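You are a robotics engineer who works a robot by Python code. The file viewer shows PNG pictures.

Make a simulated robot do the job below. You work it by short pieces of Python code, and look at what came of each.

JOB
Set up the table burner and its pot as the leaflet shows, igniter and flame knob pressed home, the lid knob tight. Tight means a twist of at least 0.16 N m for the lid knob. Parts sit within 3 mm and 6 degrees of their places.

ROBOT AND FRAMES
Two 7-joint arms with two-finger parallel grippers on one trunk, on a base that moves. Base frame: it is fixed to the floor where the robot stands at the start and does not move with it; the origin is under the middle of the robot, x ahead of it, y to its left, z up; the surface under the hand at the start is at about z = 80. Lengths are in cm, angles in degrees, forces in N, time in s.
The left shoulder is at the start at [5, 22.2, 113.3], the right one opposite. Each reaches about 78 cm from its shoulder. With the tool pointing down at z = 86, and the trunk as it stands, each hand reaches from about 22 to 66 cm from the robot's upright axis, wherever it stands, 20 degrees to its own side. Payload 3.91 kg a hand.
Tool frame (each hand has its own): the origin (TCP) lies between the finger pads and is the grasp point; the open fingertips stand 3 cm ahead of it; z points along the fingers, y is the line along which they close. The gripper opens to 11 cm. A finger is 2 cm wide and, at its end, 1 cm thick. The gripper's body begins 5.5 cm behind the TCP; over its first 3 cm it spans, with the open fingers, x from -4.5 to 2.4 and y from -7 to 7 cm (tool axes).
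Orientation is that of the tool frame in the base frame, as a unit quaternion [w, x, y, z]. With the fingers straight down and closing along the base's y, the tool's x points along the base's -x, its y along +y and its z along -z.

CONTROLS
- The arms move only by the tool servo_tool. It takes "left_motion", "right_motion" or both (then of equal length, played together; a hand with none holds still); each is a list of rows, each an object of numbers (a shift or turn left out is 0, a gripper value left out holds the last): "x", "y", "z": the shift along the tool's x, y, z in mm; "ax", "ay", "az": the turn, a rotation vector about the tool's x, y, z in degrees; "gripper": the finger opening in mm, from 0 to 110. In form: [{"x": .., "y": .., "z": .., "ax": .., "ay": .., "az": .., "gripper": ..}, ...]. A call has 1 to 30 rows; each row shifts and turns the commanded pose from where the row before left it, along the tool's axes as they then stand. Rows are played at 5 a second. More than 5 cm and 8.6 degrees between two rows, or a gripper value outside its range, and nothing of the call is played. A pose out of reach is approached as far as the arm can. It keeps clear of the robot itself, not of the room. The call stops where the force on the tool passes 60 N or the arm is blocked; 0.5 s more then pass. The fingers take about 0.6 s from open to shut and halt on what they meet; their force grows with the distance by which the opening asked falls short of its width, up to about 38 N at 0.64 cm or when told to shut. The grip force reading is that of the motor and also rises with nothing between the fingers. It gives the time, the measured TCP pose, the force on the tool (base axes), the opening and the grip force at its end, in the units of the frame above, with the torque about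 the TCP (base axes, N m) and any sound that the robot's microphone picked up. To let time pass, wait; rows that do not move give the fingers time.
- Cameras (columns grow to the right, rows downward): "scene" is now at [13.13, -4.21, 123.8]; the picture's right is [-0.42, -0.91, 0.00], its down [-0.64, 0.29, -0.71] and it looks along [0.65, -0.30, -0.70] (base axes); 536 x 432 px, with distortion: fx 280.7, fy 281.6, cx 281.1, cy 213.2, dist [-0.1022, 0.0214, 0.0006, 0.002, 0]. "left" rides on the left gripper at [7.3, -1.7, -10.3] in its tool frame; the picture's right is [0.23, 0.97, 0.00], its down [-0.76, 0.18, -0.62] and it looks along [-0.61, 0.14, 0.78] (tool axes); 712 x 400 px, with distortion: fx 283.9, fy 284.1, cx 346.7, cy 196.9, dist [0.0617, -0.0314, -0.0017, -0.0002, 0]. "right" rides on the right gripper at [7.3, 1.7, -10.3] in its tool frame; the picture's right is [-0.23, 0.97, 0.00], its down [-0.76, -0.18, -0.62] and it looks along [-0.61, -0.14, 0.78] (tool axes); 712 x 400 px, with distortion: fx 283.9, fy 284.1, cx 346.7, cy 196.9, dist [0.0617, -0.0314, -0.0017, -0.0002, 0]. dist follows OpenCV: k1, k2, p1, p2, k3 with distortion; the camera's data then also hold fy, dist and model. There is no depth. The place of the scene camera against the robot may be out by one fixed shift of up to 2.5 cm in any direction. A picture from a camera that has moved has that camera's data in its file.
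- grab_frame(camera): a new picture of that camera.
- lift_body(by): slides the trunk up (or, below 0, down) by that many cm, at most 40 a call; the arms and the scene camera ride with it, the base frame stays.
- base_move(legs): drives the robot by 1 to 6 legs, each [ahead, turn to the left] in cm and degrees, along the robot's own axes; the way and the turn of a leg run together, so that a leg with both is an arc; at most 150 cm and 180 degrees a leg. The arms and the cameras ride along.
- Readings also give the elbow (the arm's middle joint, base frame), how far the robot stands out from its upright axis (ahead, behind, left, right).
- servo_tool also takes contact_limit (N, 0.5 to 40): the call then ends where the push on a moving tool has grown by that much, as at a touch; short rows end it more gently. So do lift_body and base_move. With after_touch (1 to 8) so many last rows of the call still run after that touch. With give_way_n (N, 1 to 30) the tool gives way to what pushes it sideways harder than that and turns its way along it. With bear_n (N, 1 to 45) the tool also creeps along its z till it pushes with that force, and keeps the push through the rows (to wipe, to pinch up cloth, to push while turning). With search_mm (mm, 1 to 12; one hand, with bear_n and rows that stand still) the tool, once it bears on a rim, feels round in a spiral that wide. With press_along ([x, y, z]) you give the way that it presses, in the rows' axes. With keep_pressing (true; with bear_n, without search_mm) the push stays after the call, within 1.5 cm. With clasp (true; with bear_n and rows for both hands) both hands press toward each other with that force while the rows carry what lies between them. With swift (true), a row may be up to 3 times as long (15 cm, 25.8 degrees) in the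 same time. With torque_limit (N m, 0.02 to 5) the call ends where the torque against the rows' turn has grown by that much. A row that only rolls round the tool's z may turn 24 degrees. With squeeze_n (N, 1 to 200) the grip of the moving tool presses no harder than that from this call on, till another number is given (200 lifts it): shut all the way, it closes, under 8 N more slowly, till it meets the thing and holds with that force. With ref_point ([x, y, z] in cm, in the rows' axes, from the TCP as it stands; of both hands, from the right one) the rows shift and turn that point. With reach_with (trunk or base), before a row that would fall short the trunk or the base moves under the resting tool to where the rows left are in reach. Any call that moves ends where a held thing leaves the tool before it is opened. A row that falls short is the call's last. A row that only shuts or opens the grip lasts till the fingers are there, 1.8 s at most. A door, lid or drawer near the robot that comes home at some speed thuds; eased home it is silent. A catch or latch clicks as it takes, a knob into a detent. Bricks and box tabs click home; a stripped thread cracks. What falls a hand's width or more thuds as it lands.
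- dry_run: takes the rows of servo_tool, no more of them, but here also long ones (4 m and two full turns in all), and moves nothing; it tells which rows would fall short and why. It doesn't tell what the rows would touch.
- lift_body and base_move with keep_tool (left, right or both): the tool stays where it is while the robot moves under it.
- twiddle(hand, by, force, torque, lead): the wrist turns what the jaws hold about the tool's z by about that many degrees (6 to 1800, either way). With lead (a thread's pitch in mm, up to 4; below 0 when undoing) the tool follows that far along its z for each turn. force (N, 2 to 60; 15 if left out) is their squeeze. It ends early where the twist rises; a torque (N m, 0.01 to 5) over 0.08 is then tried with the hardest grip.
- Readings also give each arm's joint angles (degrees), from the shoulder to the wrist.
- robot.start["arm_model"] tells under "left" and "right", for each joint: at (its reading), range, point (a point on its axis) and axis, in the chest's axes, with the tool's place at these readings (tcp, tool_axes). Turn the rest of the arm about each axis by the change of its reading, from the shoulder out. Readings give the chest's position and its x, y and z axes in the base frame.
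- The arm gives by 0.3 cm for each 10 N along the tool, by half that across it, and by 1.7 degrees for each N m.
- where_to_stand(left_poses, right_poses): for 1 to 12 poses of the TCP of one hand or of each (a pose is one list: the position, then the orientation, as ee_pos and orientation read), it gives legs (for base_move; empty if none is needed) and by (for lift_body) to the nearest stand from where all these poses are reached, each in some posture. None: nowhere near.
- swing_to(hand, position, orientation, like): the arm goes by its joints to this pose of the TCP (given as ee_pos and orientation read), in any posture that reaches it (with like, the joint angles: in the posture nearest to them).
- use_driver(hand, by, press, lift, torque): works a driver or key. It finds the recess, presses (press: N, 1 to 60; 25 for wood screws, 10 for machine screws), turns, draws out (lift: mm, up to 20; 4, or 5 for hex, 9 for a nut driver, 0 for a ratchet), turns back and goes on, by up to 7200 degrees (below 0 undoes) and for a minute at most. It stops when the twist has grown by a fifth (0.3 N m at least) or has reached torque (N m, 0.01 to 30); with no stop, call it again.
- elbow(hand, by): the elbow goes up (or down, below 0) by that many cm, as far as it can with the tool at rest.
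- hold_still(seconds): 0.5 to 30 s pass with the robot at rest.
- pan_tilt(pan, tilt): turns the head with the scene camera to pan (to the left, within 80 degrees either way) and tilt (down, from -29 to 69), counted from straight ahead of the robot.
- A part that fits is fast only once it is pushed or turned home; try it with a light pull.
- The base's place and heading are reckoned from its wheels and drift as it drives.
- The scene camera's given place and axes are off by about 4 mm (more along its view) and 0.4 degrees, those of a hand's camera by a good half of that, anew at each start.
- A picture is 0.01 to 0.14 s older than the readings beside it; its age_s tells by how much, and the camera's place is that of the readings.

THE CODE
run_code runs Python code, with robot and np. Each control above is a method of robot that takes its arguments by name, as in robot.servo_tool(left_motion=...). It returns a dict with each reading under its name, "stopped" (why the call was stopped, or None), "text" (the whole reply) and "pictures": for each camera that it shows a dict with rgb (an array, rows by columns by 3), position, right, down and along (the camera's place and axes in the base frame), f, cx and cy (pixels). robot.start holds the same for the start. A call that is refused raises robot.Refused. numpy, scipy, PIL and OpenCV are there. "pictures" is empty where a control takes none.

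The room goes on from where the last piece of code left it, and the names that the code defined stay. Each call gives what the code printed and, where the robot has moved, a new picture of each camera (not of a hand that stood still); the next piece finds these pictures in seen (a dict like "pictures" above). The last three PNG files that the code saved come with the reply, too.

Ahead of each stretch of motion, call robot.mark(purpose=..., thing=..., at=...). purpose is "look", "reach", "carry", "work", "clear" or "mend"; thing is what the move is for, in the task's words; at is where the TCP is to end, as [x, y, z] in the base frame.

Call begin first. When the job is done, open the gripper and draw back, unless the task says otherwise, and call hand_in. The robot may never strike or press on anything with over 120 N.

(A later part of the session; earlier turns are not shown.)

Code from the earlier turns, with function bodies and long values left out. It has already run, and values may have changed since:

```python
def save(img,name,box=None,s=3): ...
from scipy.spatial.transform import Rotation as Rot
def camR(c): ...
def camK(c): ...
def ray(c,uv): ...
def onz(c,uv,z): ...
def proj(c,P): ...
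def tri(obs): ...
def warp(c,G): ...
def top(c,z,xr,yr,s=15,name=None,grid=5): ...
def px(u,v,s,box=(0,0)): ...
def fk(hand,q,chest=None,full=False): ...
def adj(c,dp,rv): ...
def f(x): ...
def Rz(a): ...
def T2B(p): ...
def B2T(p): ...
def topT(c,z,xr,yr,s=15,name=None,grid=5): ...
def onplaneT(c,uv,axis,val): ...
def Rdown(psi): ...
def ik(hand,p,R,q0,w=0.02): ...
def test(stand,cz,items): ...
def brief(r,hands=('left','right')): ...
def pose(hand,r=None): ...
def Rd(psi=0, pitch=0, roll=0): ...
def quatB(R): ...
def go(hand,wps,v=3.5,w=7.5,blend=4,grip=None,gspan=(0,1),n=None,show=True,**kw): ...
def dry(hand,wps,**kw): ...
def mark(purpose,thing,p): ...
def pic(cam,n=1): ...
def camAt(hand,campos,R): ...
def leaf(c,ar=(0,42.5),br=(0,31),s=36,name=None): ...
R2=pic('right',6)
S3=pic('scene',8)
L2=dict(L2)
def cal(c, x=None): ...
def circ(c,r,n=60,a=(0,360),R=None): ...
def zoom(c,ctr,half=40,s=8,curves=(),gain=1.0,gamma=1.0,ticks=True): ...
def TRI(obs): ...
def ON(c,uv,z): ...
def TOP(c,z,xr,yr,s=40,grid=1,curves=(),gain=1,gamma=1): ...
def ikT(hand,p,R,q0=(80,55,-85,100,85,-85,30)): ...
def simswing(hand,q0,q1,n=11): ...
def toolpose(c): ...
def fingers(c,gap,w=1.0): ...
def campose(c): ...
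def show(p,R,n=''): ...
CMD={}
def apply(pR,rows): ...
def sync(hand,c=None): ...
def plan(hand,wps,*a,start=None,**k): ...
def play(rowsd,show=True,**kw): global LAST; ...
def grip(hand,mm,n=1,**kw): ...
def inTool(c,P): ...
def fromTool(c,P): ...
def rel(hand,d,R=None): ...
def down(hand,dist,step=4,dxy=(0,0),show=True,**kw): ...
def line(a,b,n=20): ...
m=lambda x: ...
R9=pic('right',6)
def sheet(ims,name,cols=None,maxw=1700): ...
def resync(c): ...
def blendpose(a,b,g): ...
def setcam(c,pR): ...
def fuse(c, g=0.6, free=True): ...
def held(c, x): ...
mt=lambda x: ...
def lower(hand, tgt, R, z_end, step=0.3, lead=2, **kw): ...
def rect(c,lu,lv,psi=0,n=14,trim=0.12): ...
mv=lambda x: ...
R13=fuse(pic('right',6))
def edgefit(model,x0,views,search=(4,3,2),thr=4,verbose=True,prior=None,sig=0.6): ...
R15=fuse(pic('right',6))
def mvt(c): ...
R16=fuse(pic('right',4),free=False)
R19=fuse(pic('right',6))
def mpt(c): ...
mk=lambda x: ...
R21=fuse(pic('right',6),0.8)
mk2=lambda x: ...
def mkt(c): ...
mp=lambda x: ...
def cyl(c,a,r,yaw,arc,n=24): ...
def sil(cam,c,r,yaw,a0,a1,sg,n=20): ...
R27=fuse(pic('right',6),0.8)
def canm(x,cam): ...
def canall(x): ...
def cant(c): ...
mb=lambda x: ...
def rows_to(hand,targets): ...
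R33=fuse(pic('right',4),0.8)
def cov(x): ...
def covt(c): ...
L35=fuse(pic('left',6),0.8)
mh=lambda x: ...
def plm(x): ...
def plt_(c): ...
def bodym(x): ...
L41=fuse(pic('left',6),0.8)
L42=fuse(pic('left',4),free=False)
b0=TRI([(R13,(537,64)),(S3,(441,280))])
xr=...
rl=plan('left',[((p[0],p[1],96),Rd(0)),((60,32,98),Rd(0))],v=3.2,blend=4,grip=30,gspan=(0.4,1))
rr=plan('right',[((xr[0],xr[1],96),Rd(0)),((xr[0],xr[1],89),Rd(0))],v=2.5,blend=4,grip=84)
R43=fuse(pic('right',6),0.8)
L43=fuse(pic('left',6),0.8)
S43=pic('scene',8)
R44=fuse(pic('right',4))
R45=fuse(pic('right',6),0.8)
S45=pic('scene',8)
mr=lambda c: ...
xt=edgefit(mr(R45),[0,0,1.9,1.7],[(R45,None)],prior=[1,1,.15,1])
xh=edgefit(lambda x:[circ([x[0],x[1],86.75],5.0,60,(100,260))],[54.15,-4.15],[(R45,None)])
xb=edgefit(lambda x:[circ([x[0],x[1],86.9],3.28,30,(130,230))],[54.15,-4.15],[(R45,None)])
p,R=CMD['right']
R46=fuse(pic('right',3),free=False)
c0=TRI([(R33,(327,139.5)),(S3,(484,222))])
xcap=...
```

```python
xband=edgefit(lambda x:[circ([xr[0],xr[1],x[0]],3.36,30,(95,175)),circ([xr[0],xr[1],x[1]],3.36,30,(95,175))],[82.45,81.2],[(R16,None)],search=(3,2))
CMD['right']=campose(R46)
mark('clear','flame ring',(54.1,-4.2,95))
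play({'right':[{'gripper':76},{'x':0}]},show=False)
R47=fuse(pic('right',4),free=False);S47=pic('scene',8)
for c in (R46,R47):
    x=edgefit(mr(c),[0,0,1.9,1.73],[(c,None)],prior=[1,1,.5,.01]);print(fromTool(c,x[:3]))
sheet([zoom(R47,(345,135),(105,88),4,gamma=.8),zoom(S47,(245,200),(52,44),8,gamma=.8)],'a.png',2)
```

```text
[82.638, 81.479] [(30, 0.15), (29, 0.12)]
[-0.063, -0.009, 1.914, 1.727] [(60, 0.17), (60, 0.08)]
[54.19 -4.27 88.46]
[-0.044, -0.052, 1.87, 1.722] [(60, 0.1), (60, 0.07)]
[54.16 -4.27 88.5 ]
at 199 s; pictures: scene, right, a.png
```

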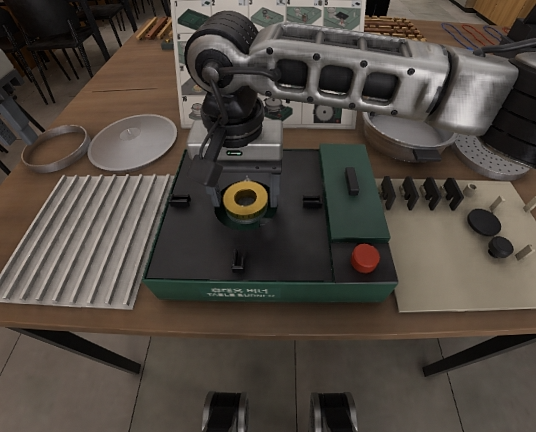

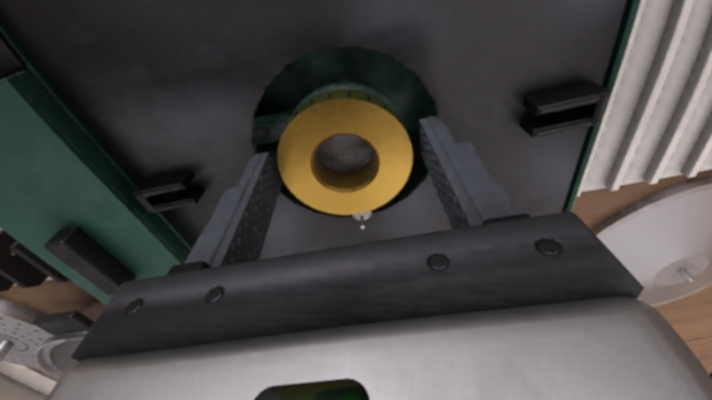

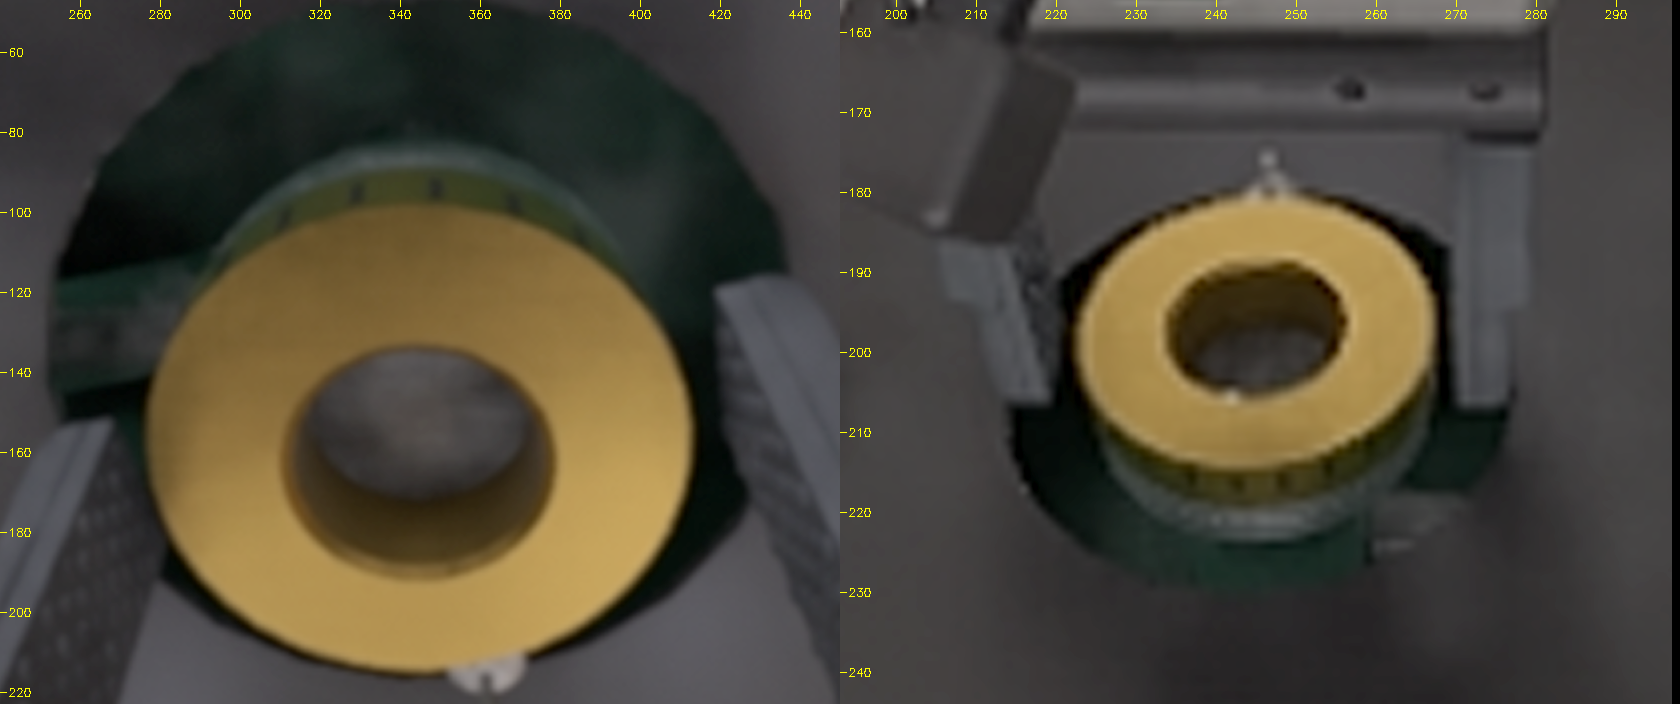

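```python
a=edgefit(lambda x:[circ(x[:3],3.28,60)],[54.17,-4.15,86.9],[(S43,None)],prior=[0.02,1,1],search=(2,1.5))
b=edgefit(lambda x:[circ(x[:3],3.36,60)],[54.17,-4.15,88.4],[(S47,None)],prior=[0.02,1,1],search=(2,1.5))
b2=edgefit(lambda x:[circ(x[:3],3.36,60)],[54.17,-4.15,88.4],[(S47,None),(R47,None)],search=(2,1.5))
a2=edgefit(lambda x:[circ(x[:3],x[3],60)],[54.17,-4.15,86.9,3.28],[(S43,None),(L35,None),(L41,None),(R15,None)],search=(2,1.5))
sheet([zoom(S43,(245,208),(30,24),14,[circ(a,3.28)],gamma=.7),zoom(S47,(245,205),(30,24),14,[circ(a,3.28,30,(110,250)),circ(b,3.36)],gamma=.7)],'a.png',2)
```

```text
[54.173, -4.106, 86.904] [(60, 0.25)]
[54.17, -4.231, 88.3] [(60, 0.05)]
[54.189, -4.267, 88.474] [(60, 0.63), (60, 0.15)]
[54.122, -4.097, 87.029, 3.213] [(60, 0.12), (60, 0.12), (60, 0.2), (52, 0.23)]
at 199 s; pictures: a.png
```

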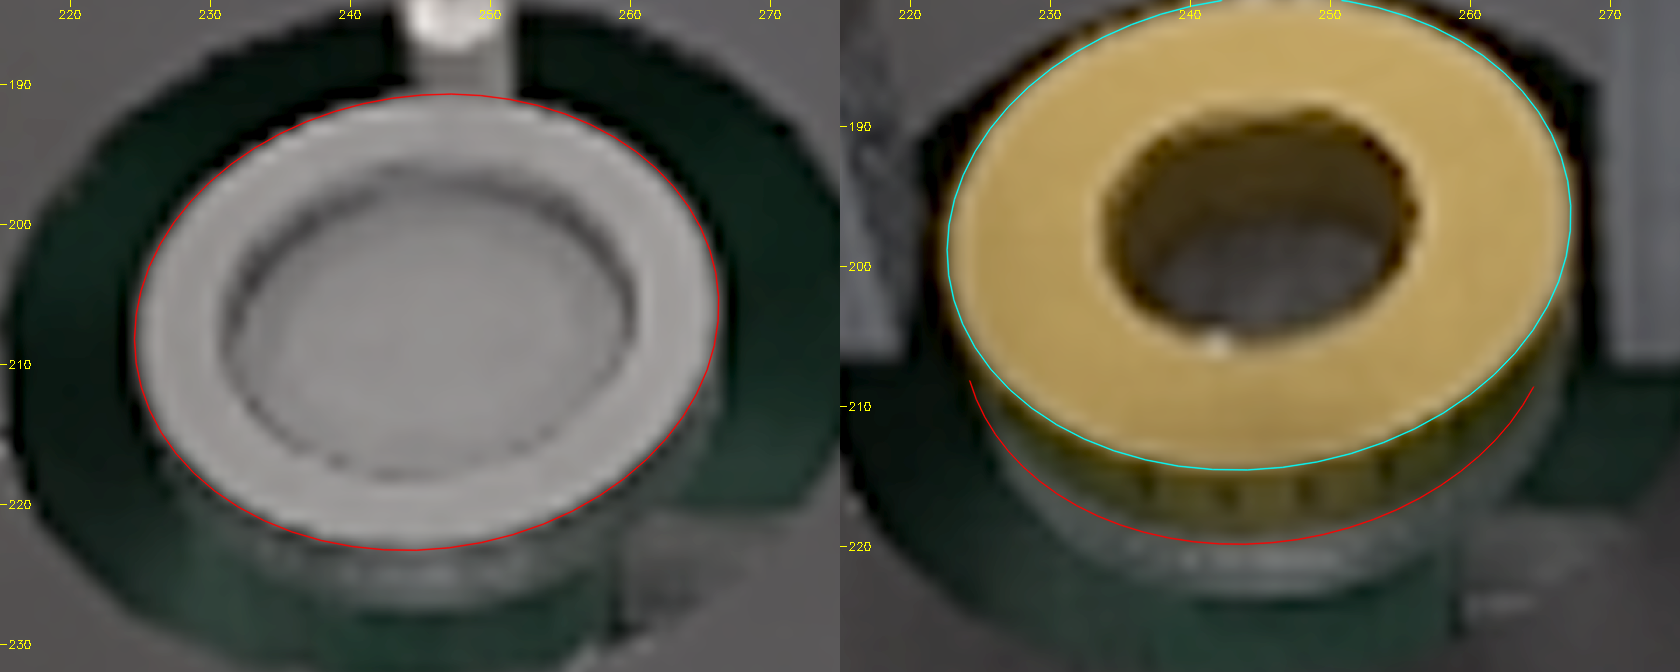

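```python
mark('reach','burner cap',(55.08,-46.4,84.1))
p=CMD['right'][0]
go('right',[((p[0],p[1],96),Rd(0)),((55.08,-46.4,96),Rd(-5)),((55.08,-46.4,88),Rd(-5))],blend=4,v=4,grip=72,gspan=(0.3,1))
R48=fuse(pic('right',6),0.8);show(*campose(R48))
xc2=edgefit(lambda x:[circ([x[0],x[1],81.65],x[2],60,(-100,100)),circ([x[0],x[1],x[3]],x[2],20,(140,220))],[55.08,-46.4,2.86,81.05],[(R48,None)],prior=[1,1,1,.2])
sheet([zoom(R48,(345,115),(84,70),5,[circ([xc2[0],xc2[1],81.65],xc2[2])],gamma=.6)],'a.png')
```

```text
t=203.0 stopped=None
 right T=[ 55.14 -46.38  87.81] psi=-4.6 z=[-0.002, -0.0, -1.0] F=[-0.58 -0.44  0.2 ] M=[-0.02  0.02 -0.01] gap=7.24 gf=0.0 q=[70, 71, -78, 102, -97, 85, -144]
  | right joints allow a turn about the tool's z of: [310.0, -20.0]
  cmd-meas [-0.06 -0.02  0.19] [ 0.02 -0.11 -0.42]
 [55.116, -46.332, 87.849] psi -4.61 z [-0.0019, -0.0004, -1.0]
[55.043, -46.338, 2.899, 81.024] [(60, 0.05), (20, 0.22)]
at 203 s; pictures: scene, right, a.png
```

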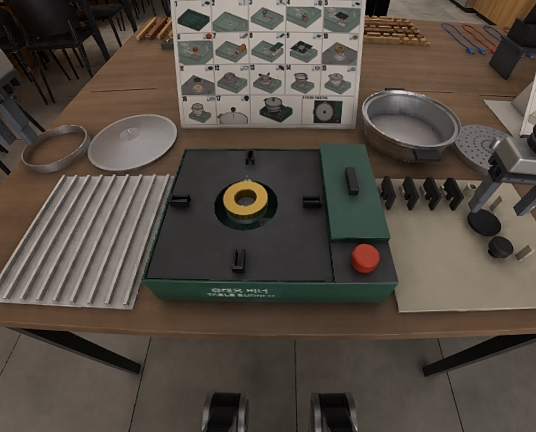

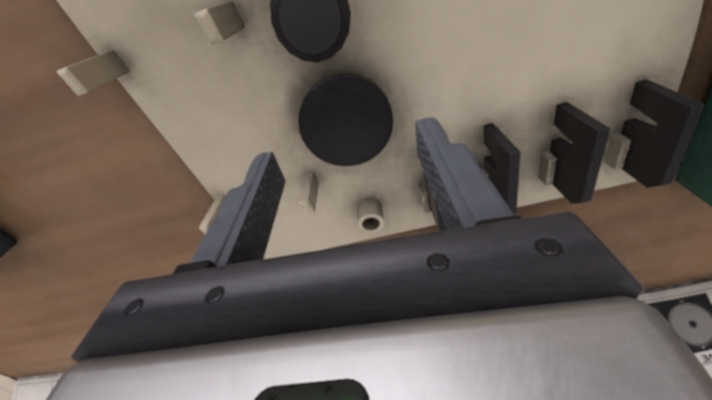

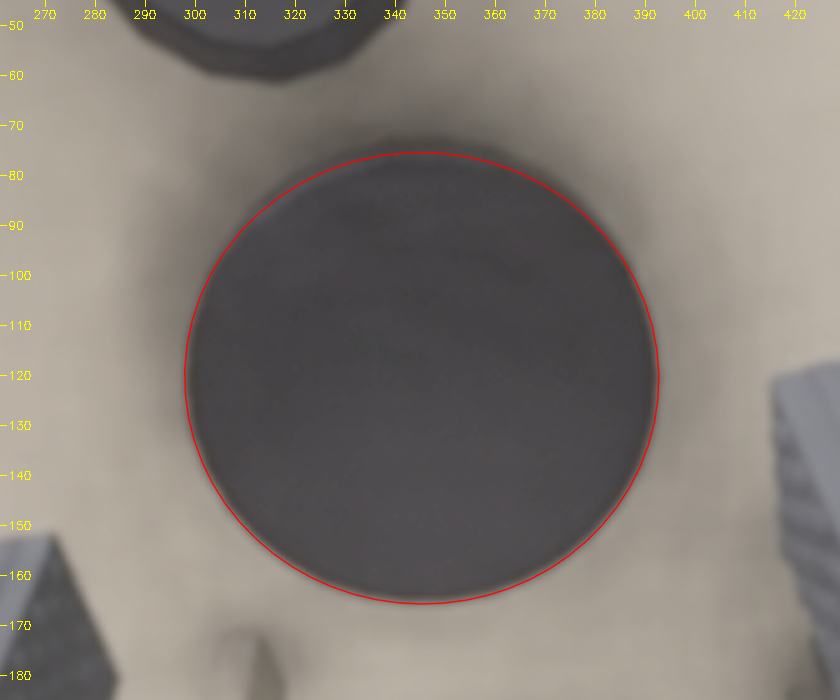

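```python
go('right',[((55.05,-46.35,86),Rd(-5)),((55.05,-46.35,84.0),Rd(-5))],v=2,contact_limit=5,show=False)
grip('right',0,squeeze_n=18)
R49=fuse(pic('right',4));show(*campose(R49))
mark('carry','burner cap',(54.17,-4.25,91.5))
p=CMD['right'][0]
go('right',[((p[0],p[1],96),None),((54.15,-4.22,96),Rd(-3)),((54.15,-4.22,93.6),Rd(-3))],blend=3.5,v=4)
R50=fuse(pic('right',6),0.8);S50=pic('scene',8);show(*campose(R50))
mc=lambda c:(lambda x:[fromTool(c,circ(x[:3],2.88,60,(80,280)))])
xt=edgefit(mc(R50),[0,0,2.35],[(R50,None)],prior=[1,1,.1]);print(fromTool(R50,xt[:3]))
xb=edgefit(lambda x:[circ([x[0],x[1],88.48],3.36,40,(115,245))],[54.17,-4.25],[(R50,None)])
sheet([zoom(R50,(345,125),(105,88),4,mc(R50)(xt)+[circ([*xb,88.48],3.36)],gamma=.8),zoom(S50,(245,195),(52,44),8,mc(R50)(xt),gamma=.8)],'a.png',2)
```

```text
t=206.3 stopped=None
 right T=[ 55.14 -46.36  84.13] psi=-5.0 z=[-0.004, 0.001, -1.0] F=[0.43 0.27 0.  ] M=[ 0.04 -0.01  0.02] gap=5.69 gf=18.0 q=[66, 70, -79, 100, -100, 80, -144]
  | right joints allow a turn about the tool's z of: [310.0, -20.0]
  cmd-meas [-0.09  0.01 -0.13] [-0.08 -0.24  0.05]
 [55.105, -46.38, 84.021] psi -5.08 z [-0.0042, 0.0013, -1.0]
t=210.0 stopped=None
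 right T=[54.14 -4.07 93.92] psi=-2.8 z=[0.003, -0.006, -1.0] F=[-0.47 -0.18 -0.3 ] M=[-0.01  0.01 -0.02] gap=5.69 gf=18.3 q=[83, 4, -82, 86, -98, 97, -96]
  | right joints allow a turn about the tool's z of: [270.0, -70.0]
  cmd-meas [ 0.01 -0.15 -0.32] [ 0.32  0.17 -0.18]
 [54.157, -4.15, 93.882] psi -2.80 z [0.001, -0.0051, -1.0]
[0.191, -0.002, 2.186] [(60, 0.15)]
[53.97 -4.15 91.7 ]
[54.079, -4.291] [(40, 0.17)]
at 210 s; pictures: scene, right, a.png
```

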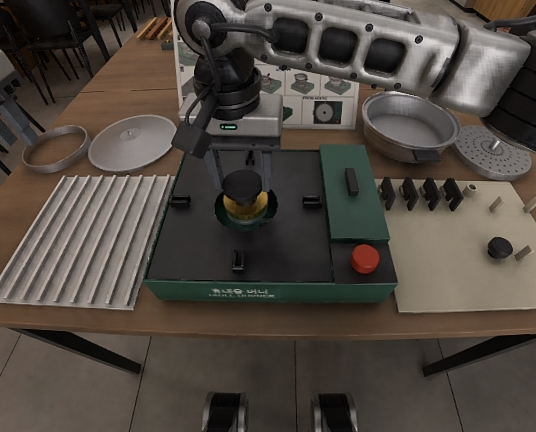

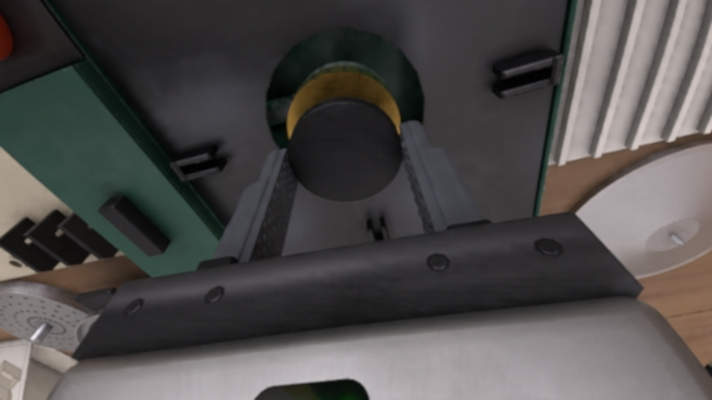

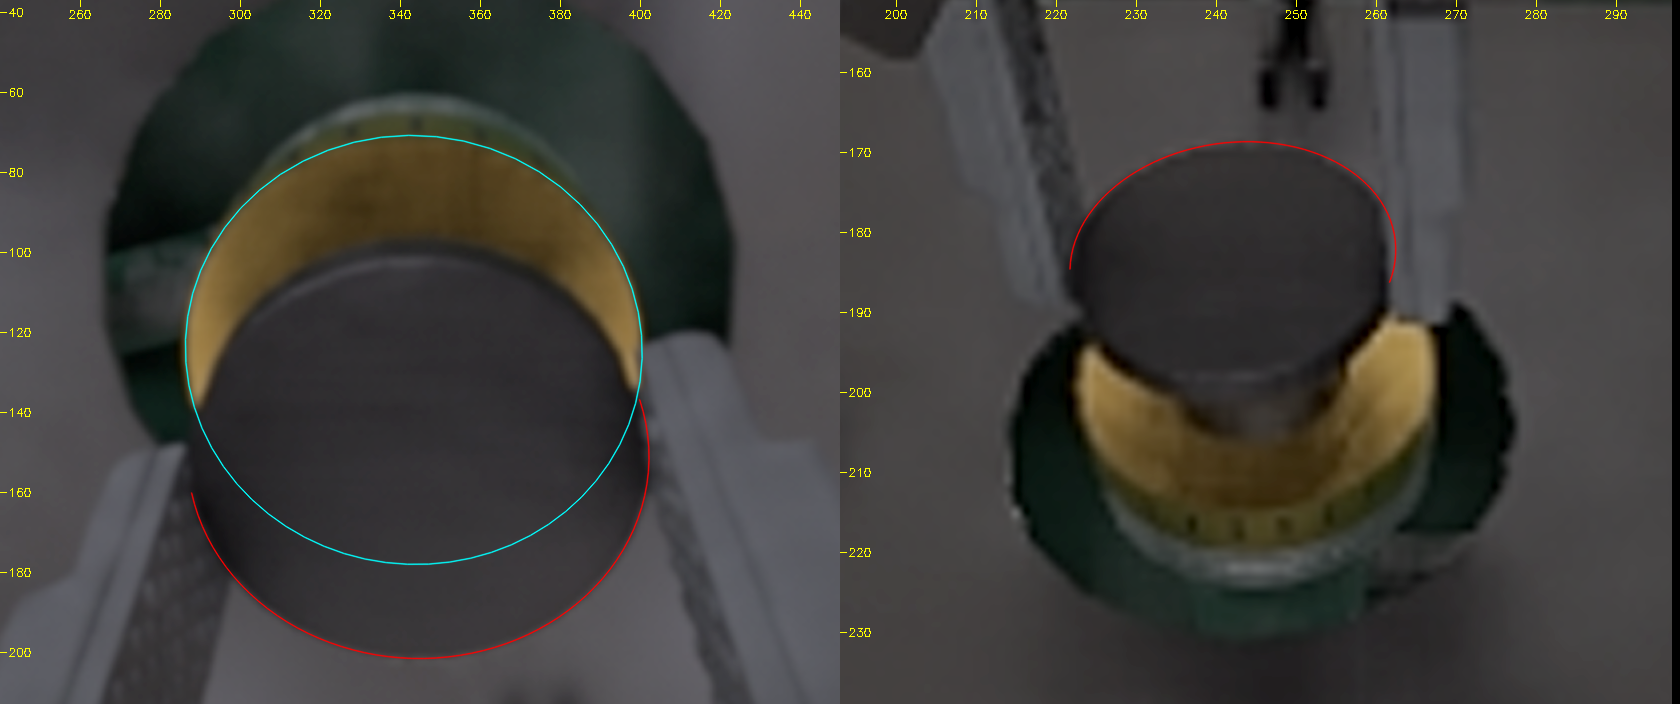

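```python
p,R=CMD['right']
lower('right',(p[0]+0.06,p[1]-0.11),Rd(-3),90.6,step=0.25,contact_limit=4)
R51=fuse(pic('right',3),free=False);show(*campose(R51));CMD['right']=campose(R51)
mark('clear','burner cap',(54.1,-4.2,96))
play({'right':[{'z':-0.5,'gripper':68},{'x':0}]},show=False)
R52=fuse(pic('right',4),free=False);S52=pic('scene',8)
for c in (R51,R52):
    x=edgefit(mc(c),xt,[(c,None)],prior=[1,1,.5]);print(fromTool(c,x[:3]))
sheet([zoom(R52,(345,135),(105,88),4,gamma=.8),zoom(S52,(245,200),(52,44),8,gamma=.8)],'a.png',2)
```

```text
t=213.1 stopped=stopped in row 13 (right hand): the force on the tool changed by as much as was asked; the commanded pose now lies on the row's line, as far along as the tool got
 right T=[54.11 -4.18 91.46] psi=-3.2 z=[-0.001, 0.004, -1.0] F=[-0.59  0.95  1.  ] M=[-0.03 -0.03  0.  ] gap=5.69 gf=18.3 q=[81, 5, -84, 86, -100, 94, -96]
  | right joints allow a turn about the tool's z of: [270.0, -70.0]
  | stopped in row 13 (right hand): the force on the tool changed by as much as was asked; the commanded pose now lies on the row's line, as far along as the tool got
  cmd-meas [0. 0. 0.] [0. 0. 0.]
 [54.147, -4.23, 91.347] psi -3.20 z [-0.0004, 0.003, -1.0]
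[0.052, -0.026, 2.228] [(59, 0.48)]
[54.09 -4.25 89.12]
[0.0, -0.003, 2.302] [(60, 0.46)]
[54.14 -4.24 89.03]
at 214 s; pictures: scene, right, a.png
```

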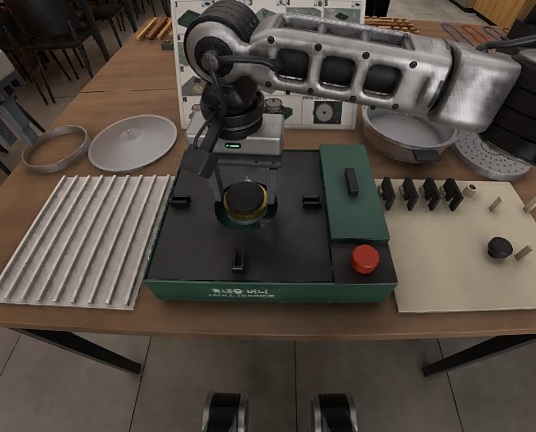

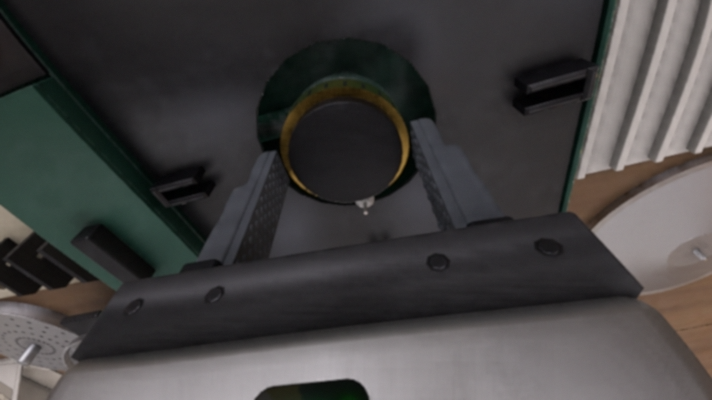

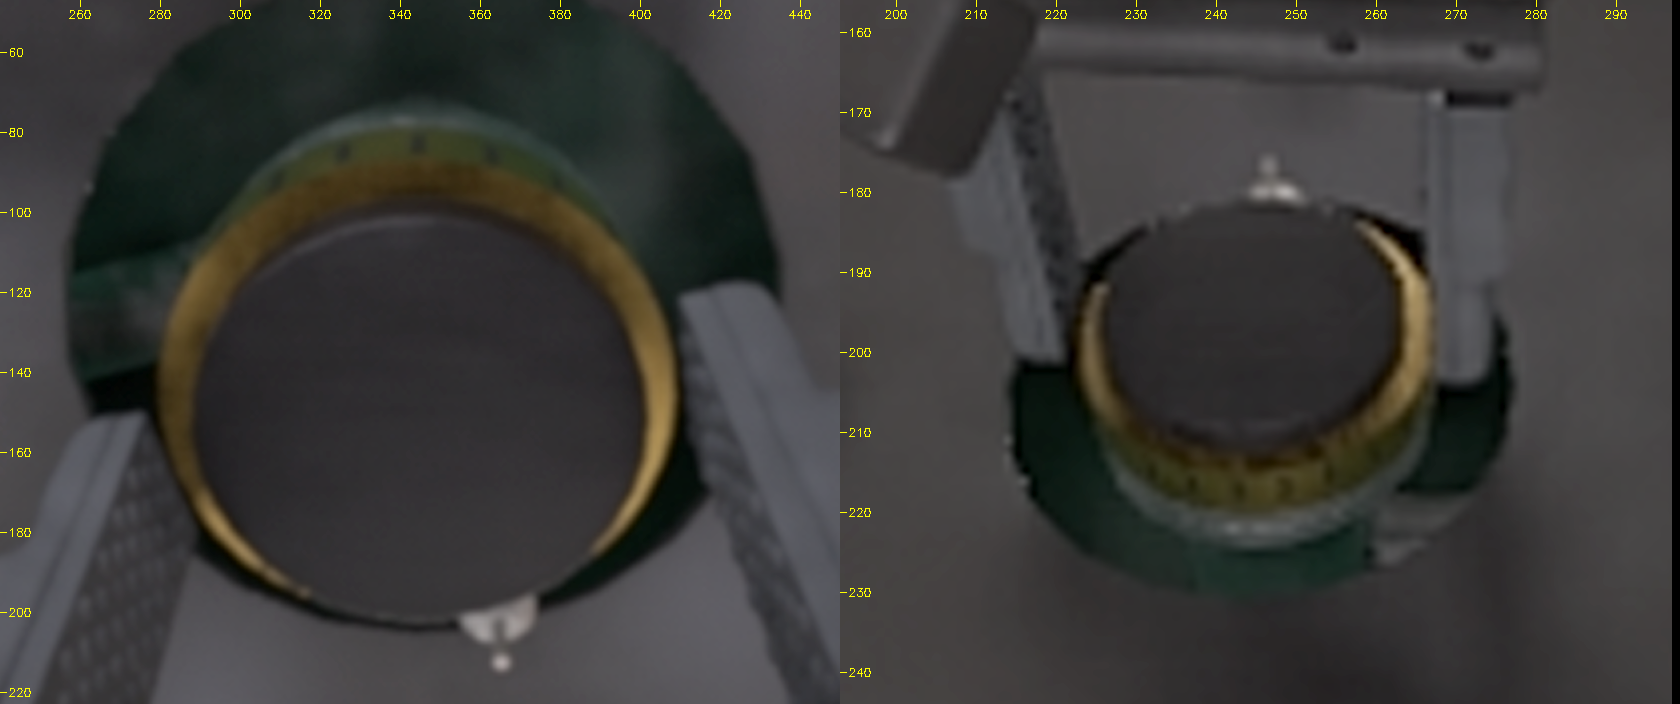

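```python
for n,uv in dict(drum=(74,165),knee=(90,110),shank=(205,80),wheel=(243,65),link=(160,142)).items():
    print(n,[ON(R19,uv,z).round(1).tolist() for z in (80,65,50,30,15)])
mw=lambda x:[circ(x[:3],x[3],80)]
w0=ON(S3,(56.5,146),82.3);print(w0)
xw=edgefit(mw,[*w0,7.4],[(L43,None),(L2,None),(S3,None)],search=(5,3,2))
l0=ON(S3,(133.5,144),80.5);xl=edgefit(mw,[*l0,10],[(L43,None),(R45,None),(S3,None)],search=(5,3,2))
sheet([zoom(L43,(325,190),(160,70),5,mw(xw)+mw(xl)),zoom(S3,(100,145),(100,44),8,mw(xw)+mw(xl))],'a.png',1)
def testst(stand,cz,items):
    for hand,n,p,R in items:
        q0=(80,55,-85,90,85,-85,30) if hand=='left' else (80,55,-85,90,-95,85,-100)
        q,e=ik(hand,np.array(p)-np.array([stand[0],stand[1],cz]),R,np.array(q0,float));print(n,'err %.1f'%e,np.round(q))
items=[('left','ring',(76,36,83.5),Rd(0)),('left','ring2',(54,-11.5,90),Rd(0)),('left','lid',(79,24,85),Rd(0)),('left','lid2',(54,-4,103),Rd(0)),('right','steamer',(75,-59,86),Rd(-30)),('right','pot',(74,-32,87),Rd(-45)),('right','slotF',(46,-4,92),Rd(-180)),('right','knob',(49,-47,84),Rd(0)),('right','knob2',(54,-4,104),Rd(0))]
testst((21,-9.9),113.3,items)
```

```text
drum [[17.4, -22.1, 80.0], [-0.7, -27.6, 65.0], [-18.8, -33.2, 50.0], [-42.9, -40.5, 30.0], [-61.0, -46.1, 15.0]]
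knee [[23.0, -17.9, 80.0], [8.5, -20.7, 65.0], [-6.1, -23.5, 50.0], [-25.5, -27.3, 30.0], [-40.1, -30.2, 15.0]]
shank [[33.6, -17.7, 80.0], [25.7, -20.5, 65.0], [17.8, -23.3, 50.0], [7.3, -26.9, 30.0], [-0.6, -29.7, 15.0]]
wheel [[37.0, -17.4, 80.0], [31.3, -19.9, 65.0], [25.5, -22.4, 50.0], [17.9, -25.8, 30.0], [12.2, -28.3, 15.0]]
link [[26.8, -21.7, 80.0], [14.6, -27.0, 65.0], [2.4, -32.3, 50.0], [-13.9, -39.4, 30.0], [-26.1, -44.7, 15.0]]
[74.94 42.39 82.3 ]
[75.483, 43.093, 82.348, 7.224] [(54, 0.2), (80, 0.38), (65, 0.81)]
[78.424, 25.311, 80.709, 10.412] [(66, 0.11), (32, 0.24), (76, 0.41)]
ring err 0.0 [ 76.  45. -84.  40.  87. -79.  -5.]
ring2 err 0.0 [ 79.  13. -88. 110.  80. -93.  96.]
lid err 0.0 [ 78.  36. -86.  48.  85. -82.  12.]
lid2 err 0.0 [100.  28. -83. 118. 104. -96.  91.]
steamer err 0.0 [  78.   48.  -84.   39.  -93.   82. -159.]
pot err 0.0 [ 79.  37. -87.  76. -97.  85. -96.]
slotF err 0.0 [  61.   -1.  -75.  116. -111.  115.  108.]
knob err 0.0 [  71.   93.  -95.  128. -105.   71. -142.]
knob2 err 0.0 [ 99.   4. -80. 100. -80.  99. -83.]
at 214 s; pictures: a.png
```

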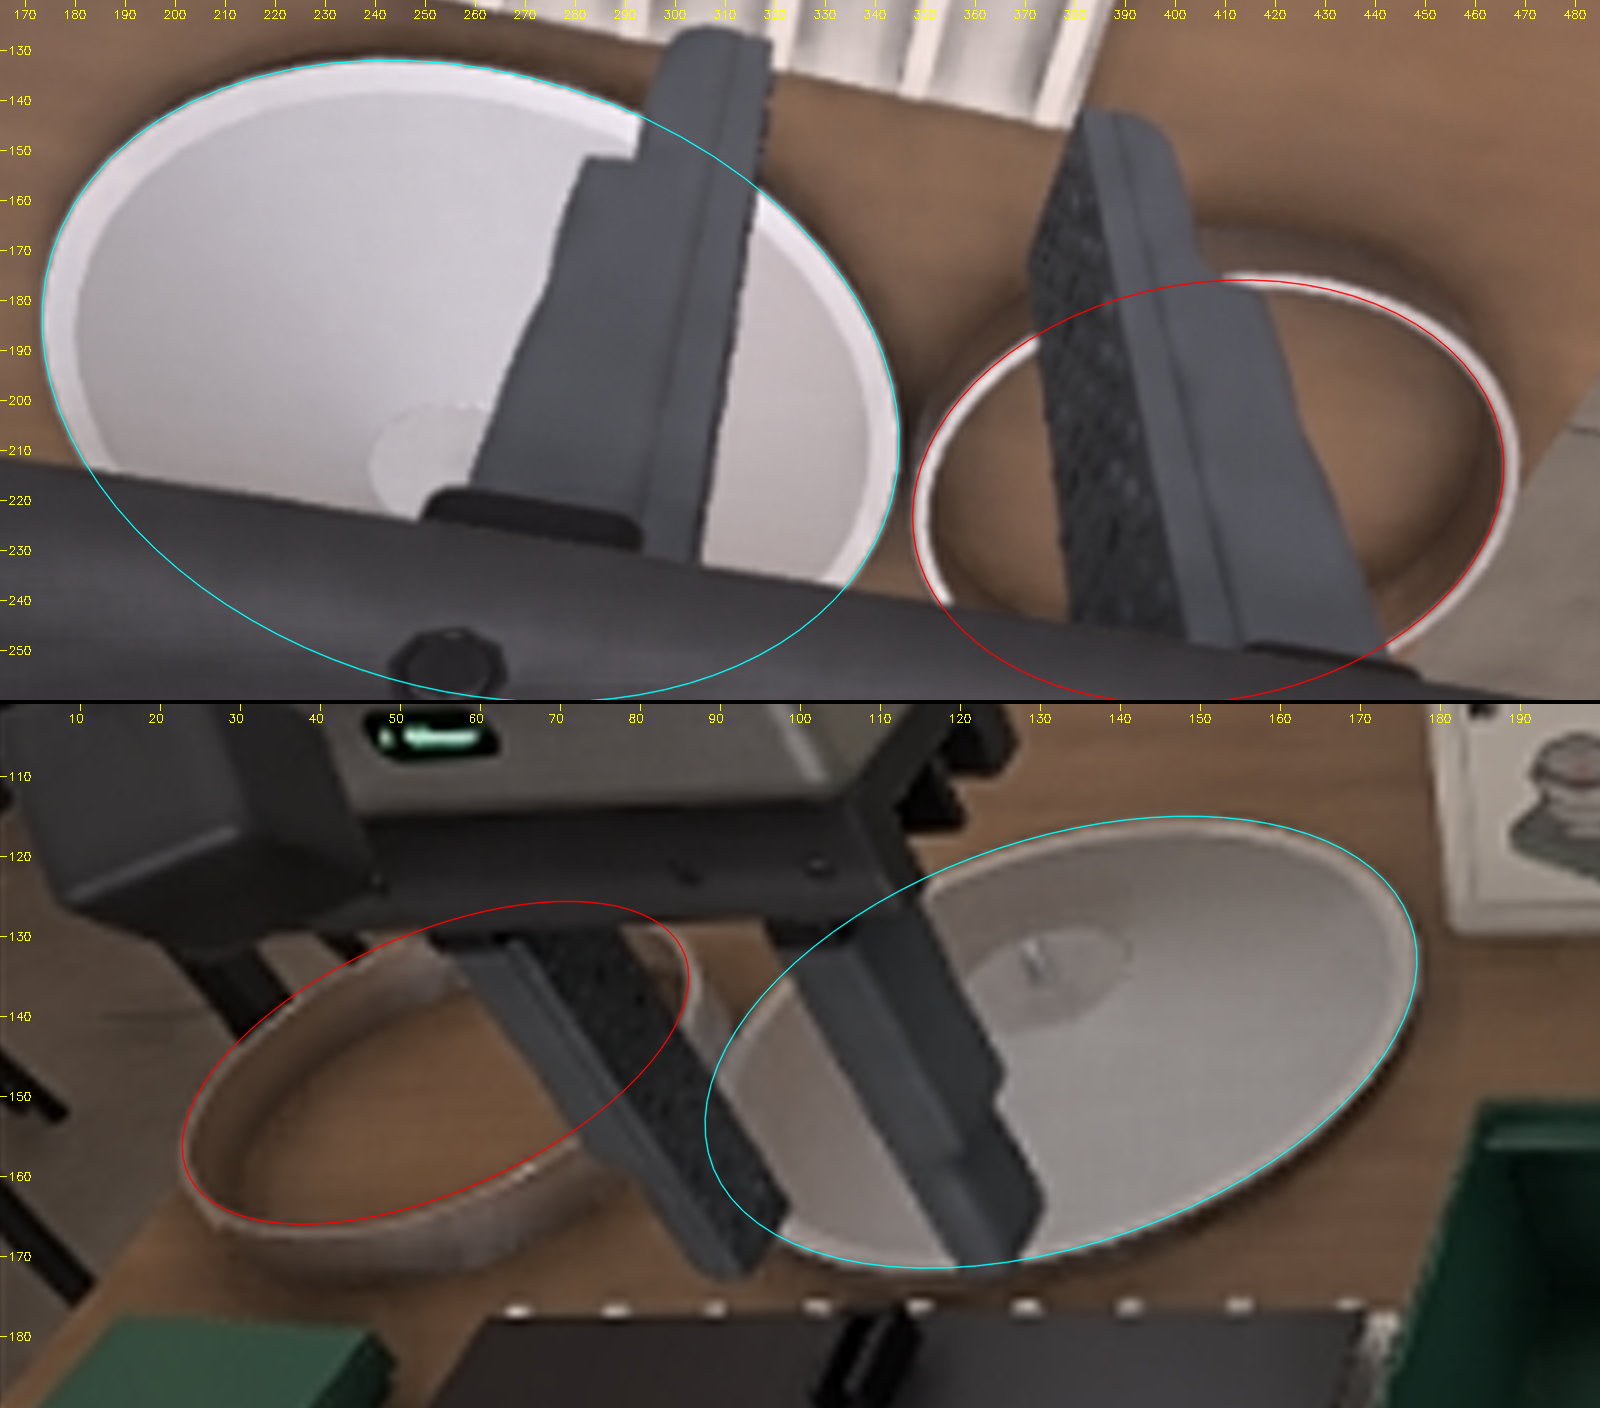

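```python
p=CMD['right'][0]
mark('clear','burner cap',(50,-36,98))
go('right',[((p[0],p[1],98),Rd(-3)),((50,-36,98),Rd(0))],blend=4,v=4,grip=26,gspan=(0.3,1),show=False)
before={h:pose(h) for h in ('left','right')};Sb=pic('scene',8)
mark('reach','wind ring',(68,32,98))
r=robot.base_move(legs=[[8,0]]);LAST=r;brief(r);print(r['robot x, y, heading'],r['stands out'])
for h in ('left','right'): sync(h)
L53=fuse(pic('left',6),0.5);R53=fuse(pic('right',6),0.5);S53=pic('scene',8)
for c in (Sb,S53): edgefit(lambda x:[circ([x[0],x[1],88.35],3.36,40,(80,280))],[54.17,-4.2],[(c,None)],search=(4,2,1.5))
mw2=lambda x:[circ(x[:3],x[3]+0.17,80),circ(x[:3],x[3]-0.17,80)]
xw=edgefit(mw2,[75.5,43.2,82.35,7.25],[(L53,None),(L43,None)],search=(3,1.5,1))
sheet([zoom(L53,(400,150),(130,90),4,mw2(xw)),zoom(R53,(345,130),(130,90),4,gamma=.7)],'a.png',2)
```

```text
t=218.0 stopped=None
 left T=[68.33 32.08 97.83] psi=-0.3 z=[0.007, -0.003, -1.0] F=[-0.07  0.72  0.  ] M=[-0.02 -0.02 -0.02] gap=3.02 gf=0.1 q=[84, 64, -75, 82, 86, -99, 17]
 right T=[ 58.38 -35.93  97.83] psi=-0.0 z=[-0.002, -0.002, -1.0] F=[-0.67  0.06  0.3 ] M=[-0.04 -0.01  0.01] gap=2.59 gf=0.0 q=[82, 66, -74, 121, -88, 100, -125]
[16.13, -16.65, -20.7] [51.9, 29.3, 54.3, 55.1]
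[54.636, -4.217] [(40, 0.36)]
[54.173, -4.307] [(40, 0.08)]
[76.094, 43.57, 81.557, 7.443] [(72, 0.2), (70, 0.11), (55, 0.57), (55, 0.64)]
at 218 s; pictures: scene, right, left, a.png
```

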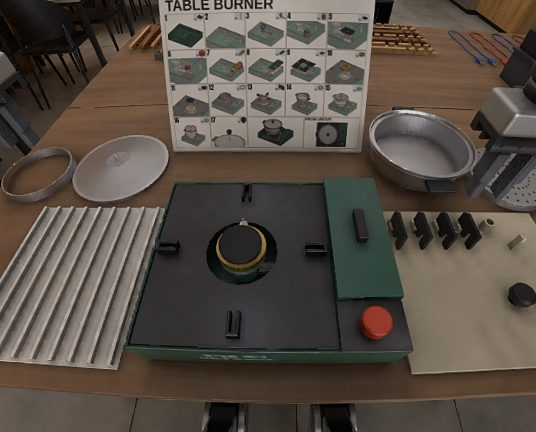

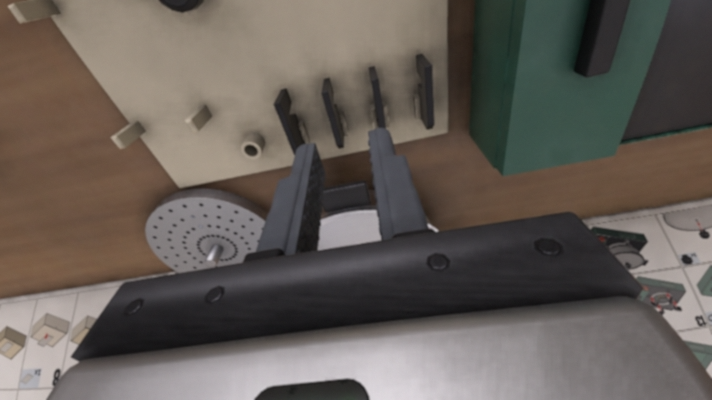

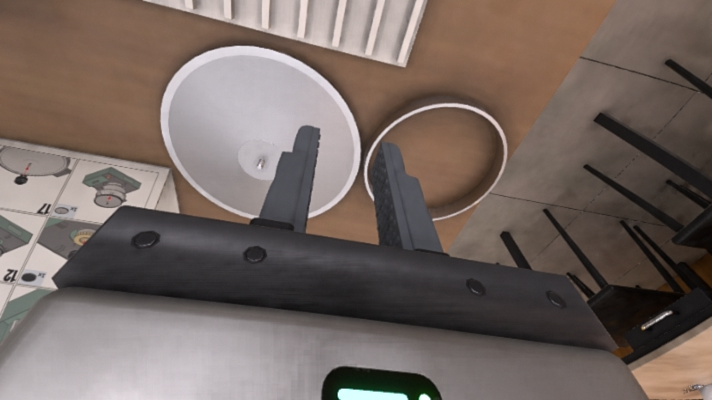

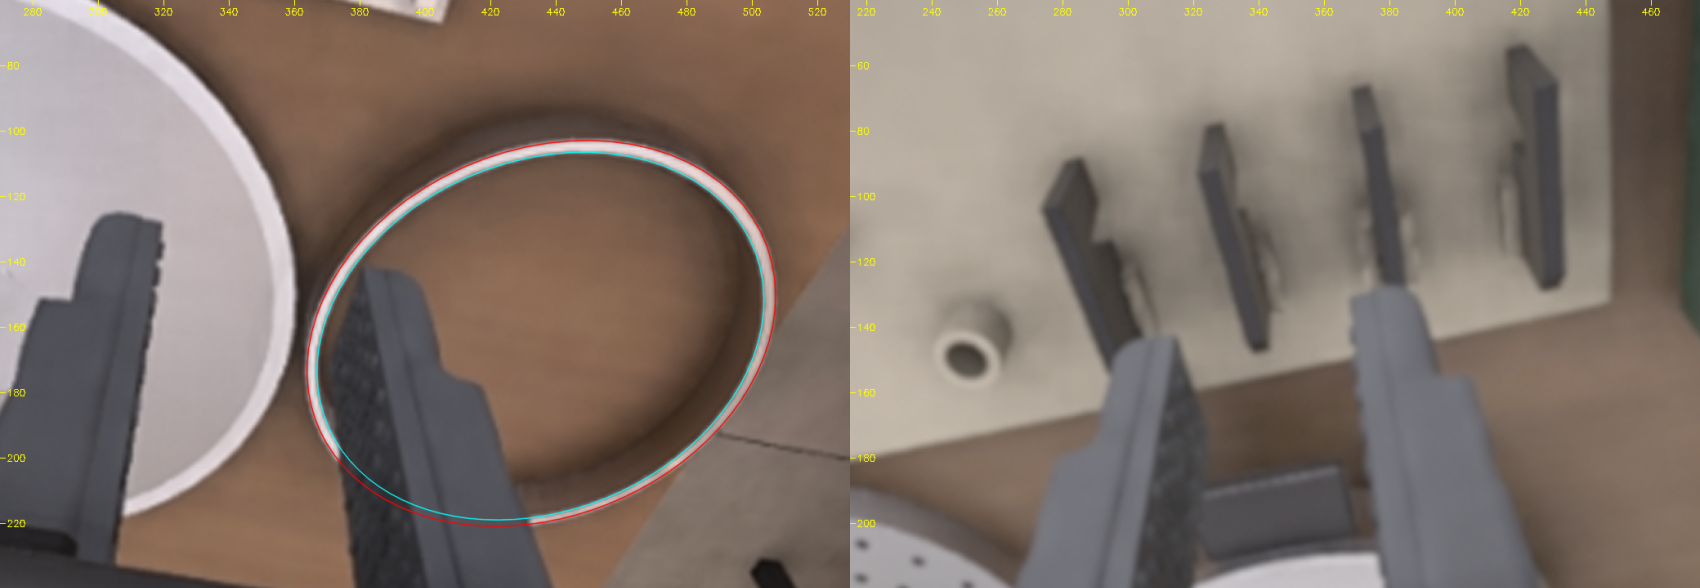

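```python
xw=edgefit(mw2,[75.7,43.3,82.1,7.3],[(L53,None),(S53,None)],search=(3,1.5,1))
PS=-45
g=np.array([xw[0],xw[1]])-xw[3]*Rd(PS)[:2,1];print(g)
mark('reach','wind ring',(*g,83.5))
go('left',[((*g,93),Rd(PS)),((*g,89),Rd(PS))],v=2.5,blend=3,grip=20)
L54=fuse(pic('left',6),0.8);show(*campose(L54))
xw=edgefit(mw2,xw,[(L53,None),(L54,None),(S53,None)],search=(3,1.5,1))
sheet([zoom(L54,(450,130),(180,110),4,mw2(xw)+[circ([xw[0],xw[1],80.05],xw[3]+0.17)],gamma=.8)],'a.png')
```

```text
[75.83, 43.331, 82.015, 7.317] [(71, 0.11), (71, 0.07), (74, 0.44), (79, 0.43)]
[70.66 38.16]
t=220.3 stopped=None
 left T=[70.66 38.11 89.  ] psi=-44.6 z=[-0.002, -0.002, -1.0] F=[-0.26  0.11 -1.1 ] M=[ 0.01 -0.04 -0.01] gap=2.03 gf=0.1 q=[75, 60, -76, 64, 83, -88, -42]
  | left joints allow a turn about the tool's z of: [130.0, -210.0]
  cmd-meas [-0.01  0.05  0.  ] [ 0.09 -0.14 -0.38]
 [70.671, 38.146, 89.056] psi -44.74 z [-0.0033, -0.0015, -1.0]
[75.781, 43.378, 81.938, 7.329] [(72, 0.61), (70, 0.43), (76, 0.14), (74, 0.16), (72, 0.36), (80, 0.29)]
at 220 s; pictures: scene, left, a.png
```

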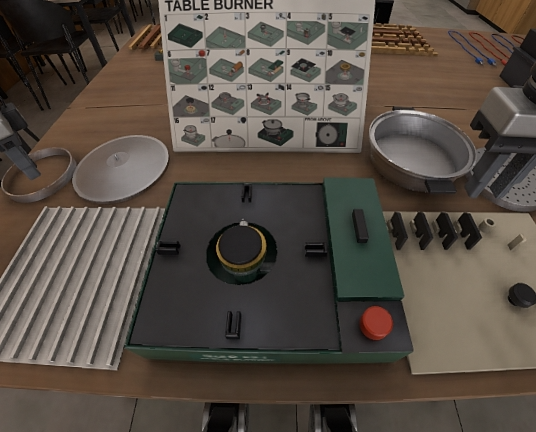

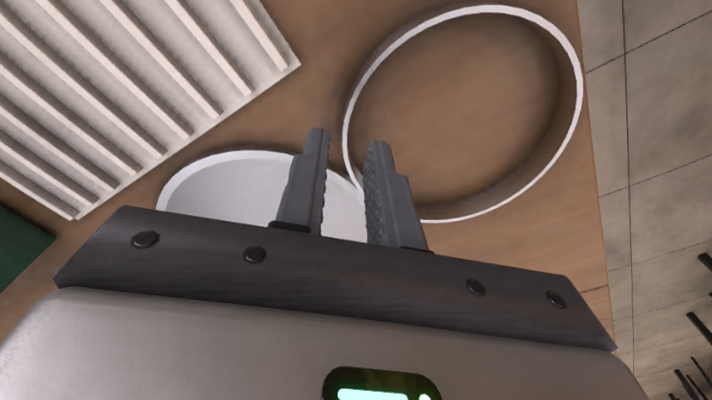

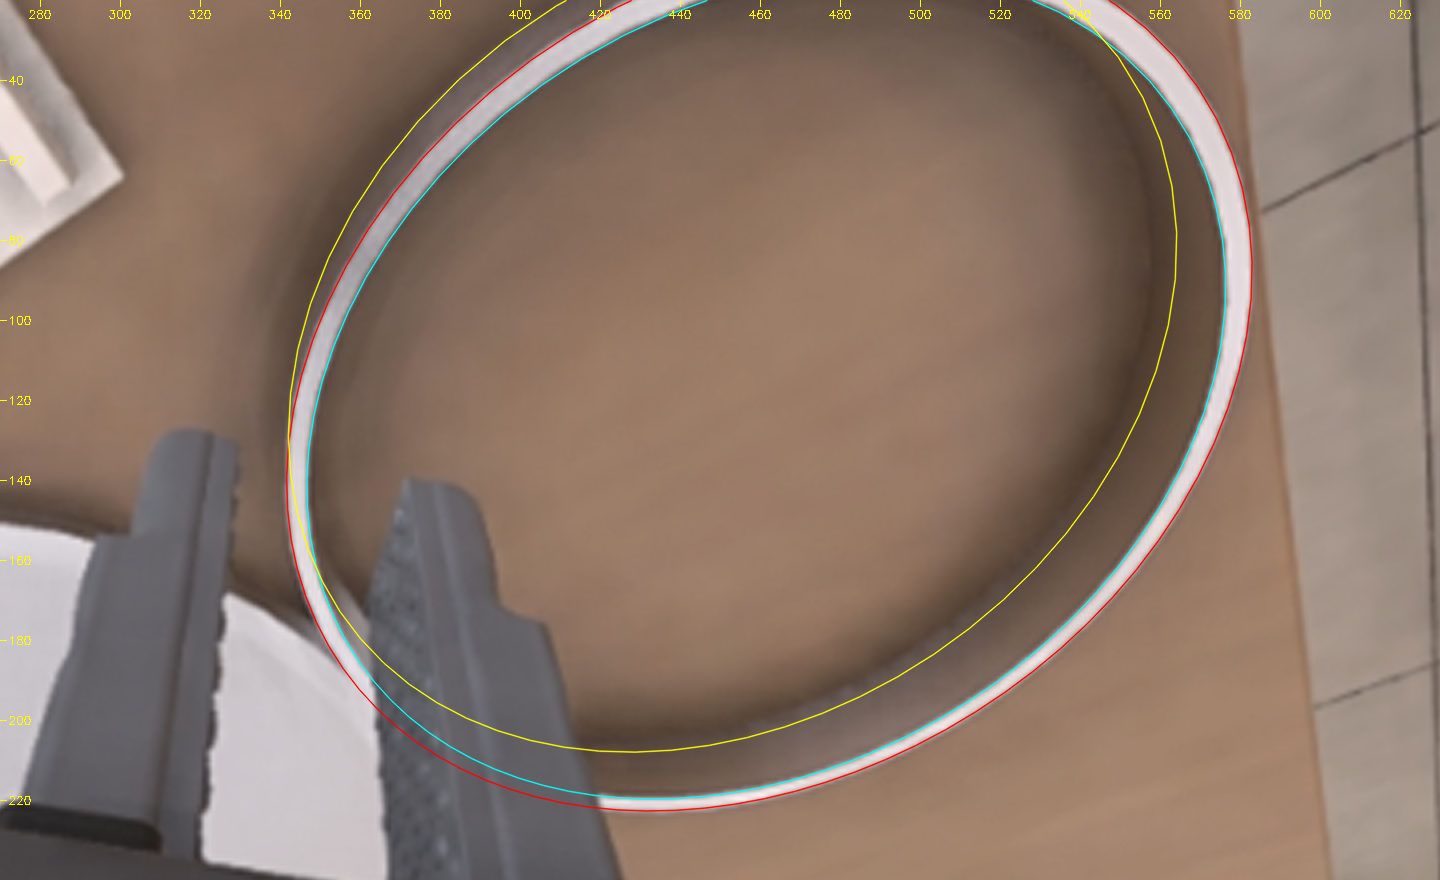

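```python
g=np.array([xw[0],xw[1]])-xw[3]*Rd(PS)[:2,1]
go('left',[((*g,86),Rd(PS)),((*g,83.45),Rd(PS))],v=2,contact_limit=5,show=False)
grip('left',0,squeeze_n=30)
L55=fuse(pic('left',4));show(*campose(L55))
def wt(c):
    def f(x):
        Rr=Rot.from_euler('xy',[x[3],x[4]],degrees=True).as_matrix()
        return [fromTool(c,circ(x[:3],7.33+d,80,R=Rr)) for d in (0.17,-0.17)]
    return f
xt=edgefit(wt(L55),[0,7.33,1.5,0,0],[(L55,None)],search=(3,1.5,1),prior=[1,1,1,3,3])
CC=np.array([54.2,-4.22]);g2=CC-xt[1]*Rd(PS)[:2,1]-xt[0]*Rd(PS)[:2,0]
mark('carry','wind ring',(*g2,90.1))
p=CMD['left'][0]
go('left',[((p[0]-1,p[1]-1,95.5),None),((*g2,95.5),Rd(PS)),((*g2,92.3),Rd(PS))],blend=3.5,v=4)
L56=fuse(pic('left',6),0.8);S56=pic('scene',8);show(*campose(L56))
xt=edgefit(wt(L56),xt,[(L56,None)],search=(3,1.5,1),prior=[1,1,1,3,3]);print('ring centre',fromTool(L56,xt[:3]))
xh=edgefit(lambda x:[circ([x[0],x[1],86.65],5.0,80)],[54.2,-4.2],[(L56,None)])
sheet([zoom(L56,(480,130),(200,120),4,wt(L56)(xt)+[circ([*xh,86.65],5.0)],gamma=.8)],'a.png')
```

```text
t=223.8 stopped=None
 left T=[70.71 38.28 83.29] psi=-45.0 z=[0.002, -0.002, -1.0] F=[-0.06 -0.67  0.8 ] M=[0. 0. 0.] gap=0.28 gf=37.1 q=[71, 58, -80, 60, 85, -79, -44]
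  | left joints allow a turn about the tool's z of: [120.0, -210.0]
  cmd-meas [-0.12 -0.09  0.16] [0.14 0.09 0.03]
 [70.72, 38.286, 83.303] psi -45.03 z [0.0007, -0.0009, -1.0]
[-0.016, 7.313, 1.352, 0.036, -0.133] [(59, 0.45), (61, 0.26)]
t=228.0 stopped=None
 left T=[48.63 -9.52 92.17] psi=-45.0 z=[-0.001, -0.004, -1.0] F=[ 0.81  0.96 -0.7 ] M=[-0.03  0.06 -0.05] gap=0.28 gf=36.5 q=[80, 15, -86, 123, 82, -96, 62]
  | left joints allow a turn about the tool's z of: [230.0, -110.0]
  cmd-meas [0.39 0.13 0.13] [ 0.22 -0.04  0.04]
 [48.674, -9.523, 92.187] psi -45.05 z [-0.0008, -0.0034, -1.0]
[-0.027, 7.296, 1.353, 0.271, -0.052] [(57, 0.41), (61, 0.32)]
ring centre [53.85 -4.39 90.81]
[54.423, -4.161] [(78, 0.49)]
at 228 s; pictures: scene, left, a.png
```

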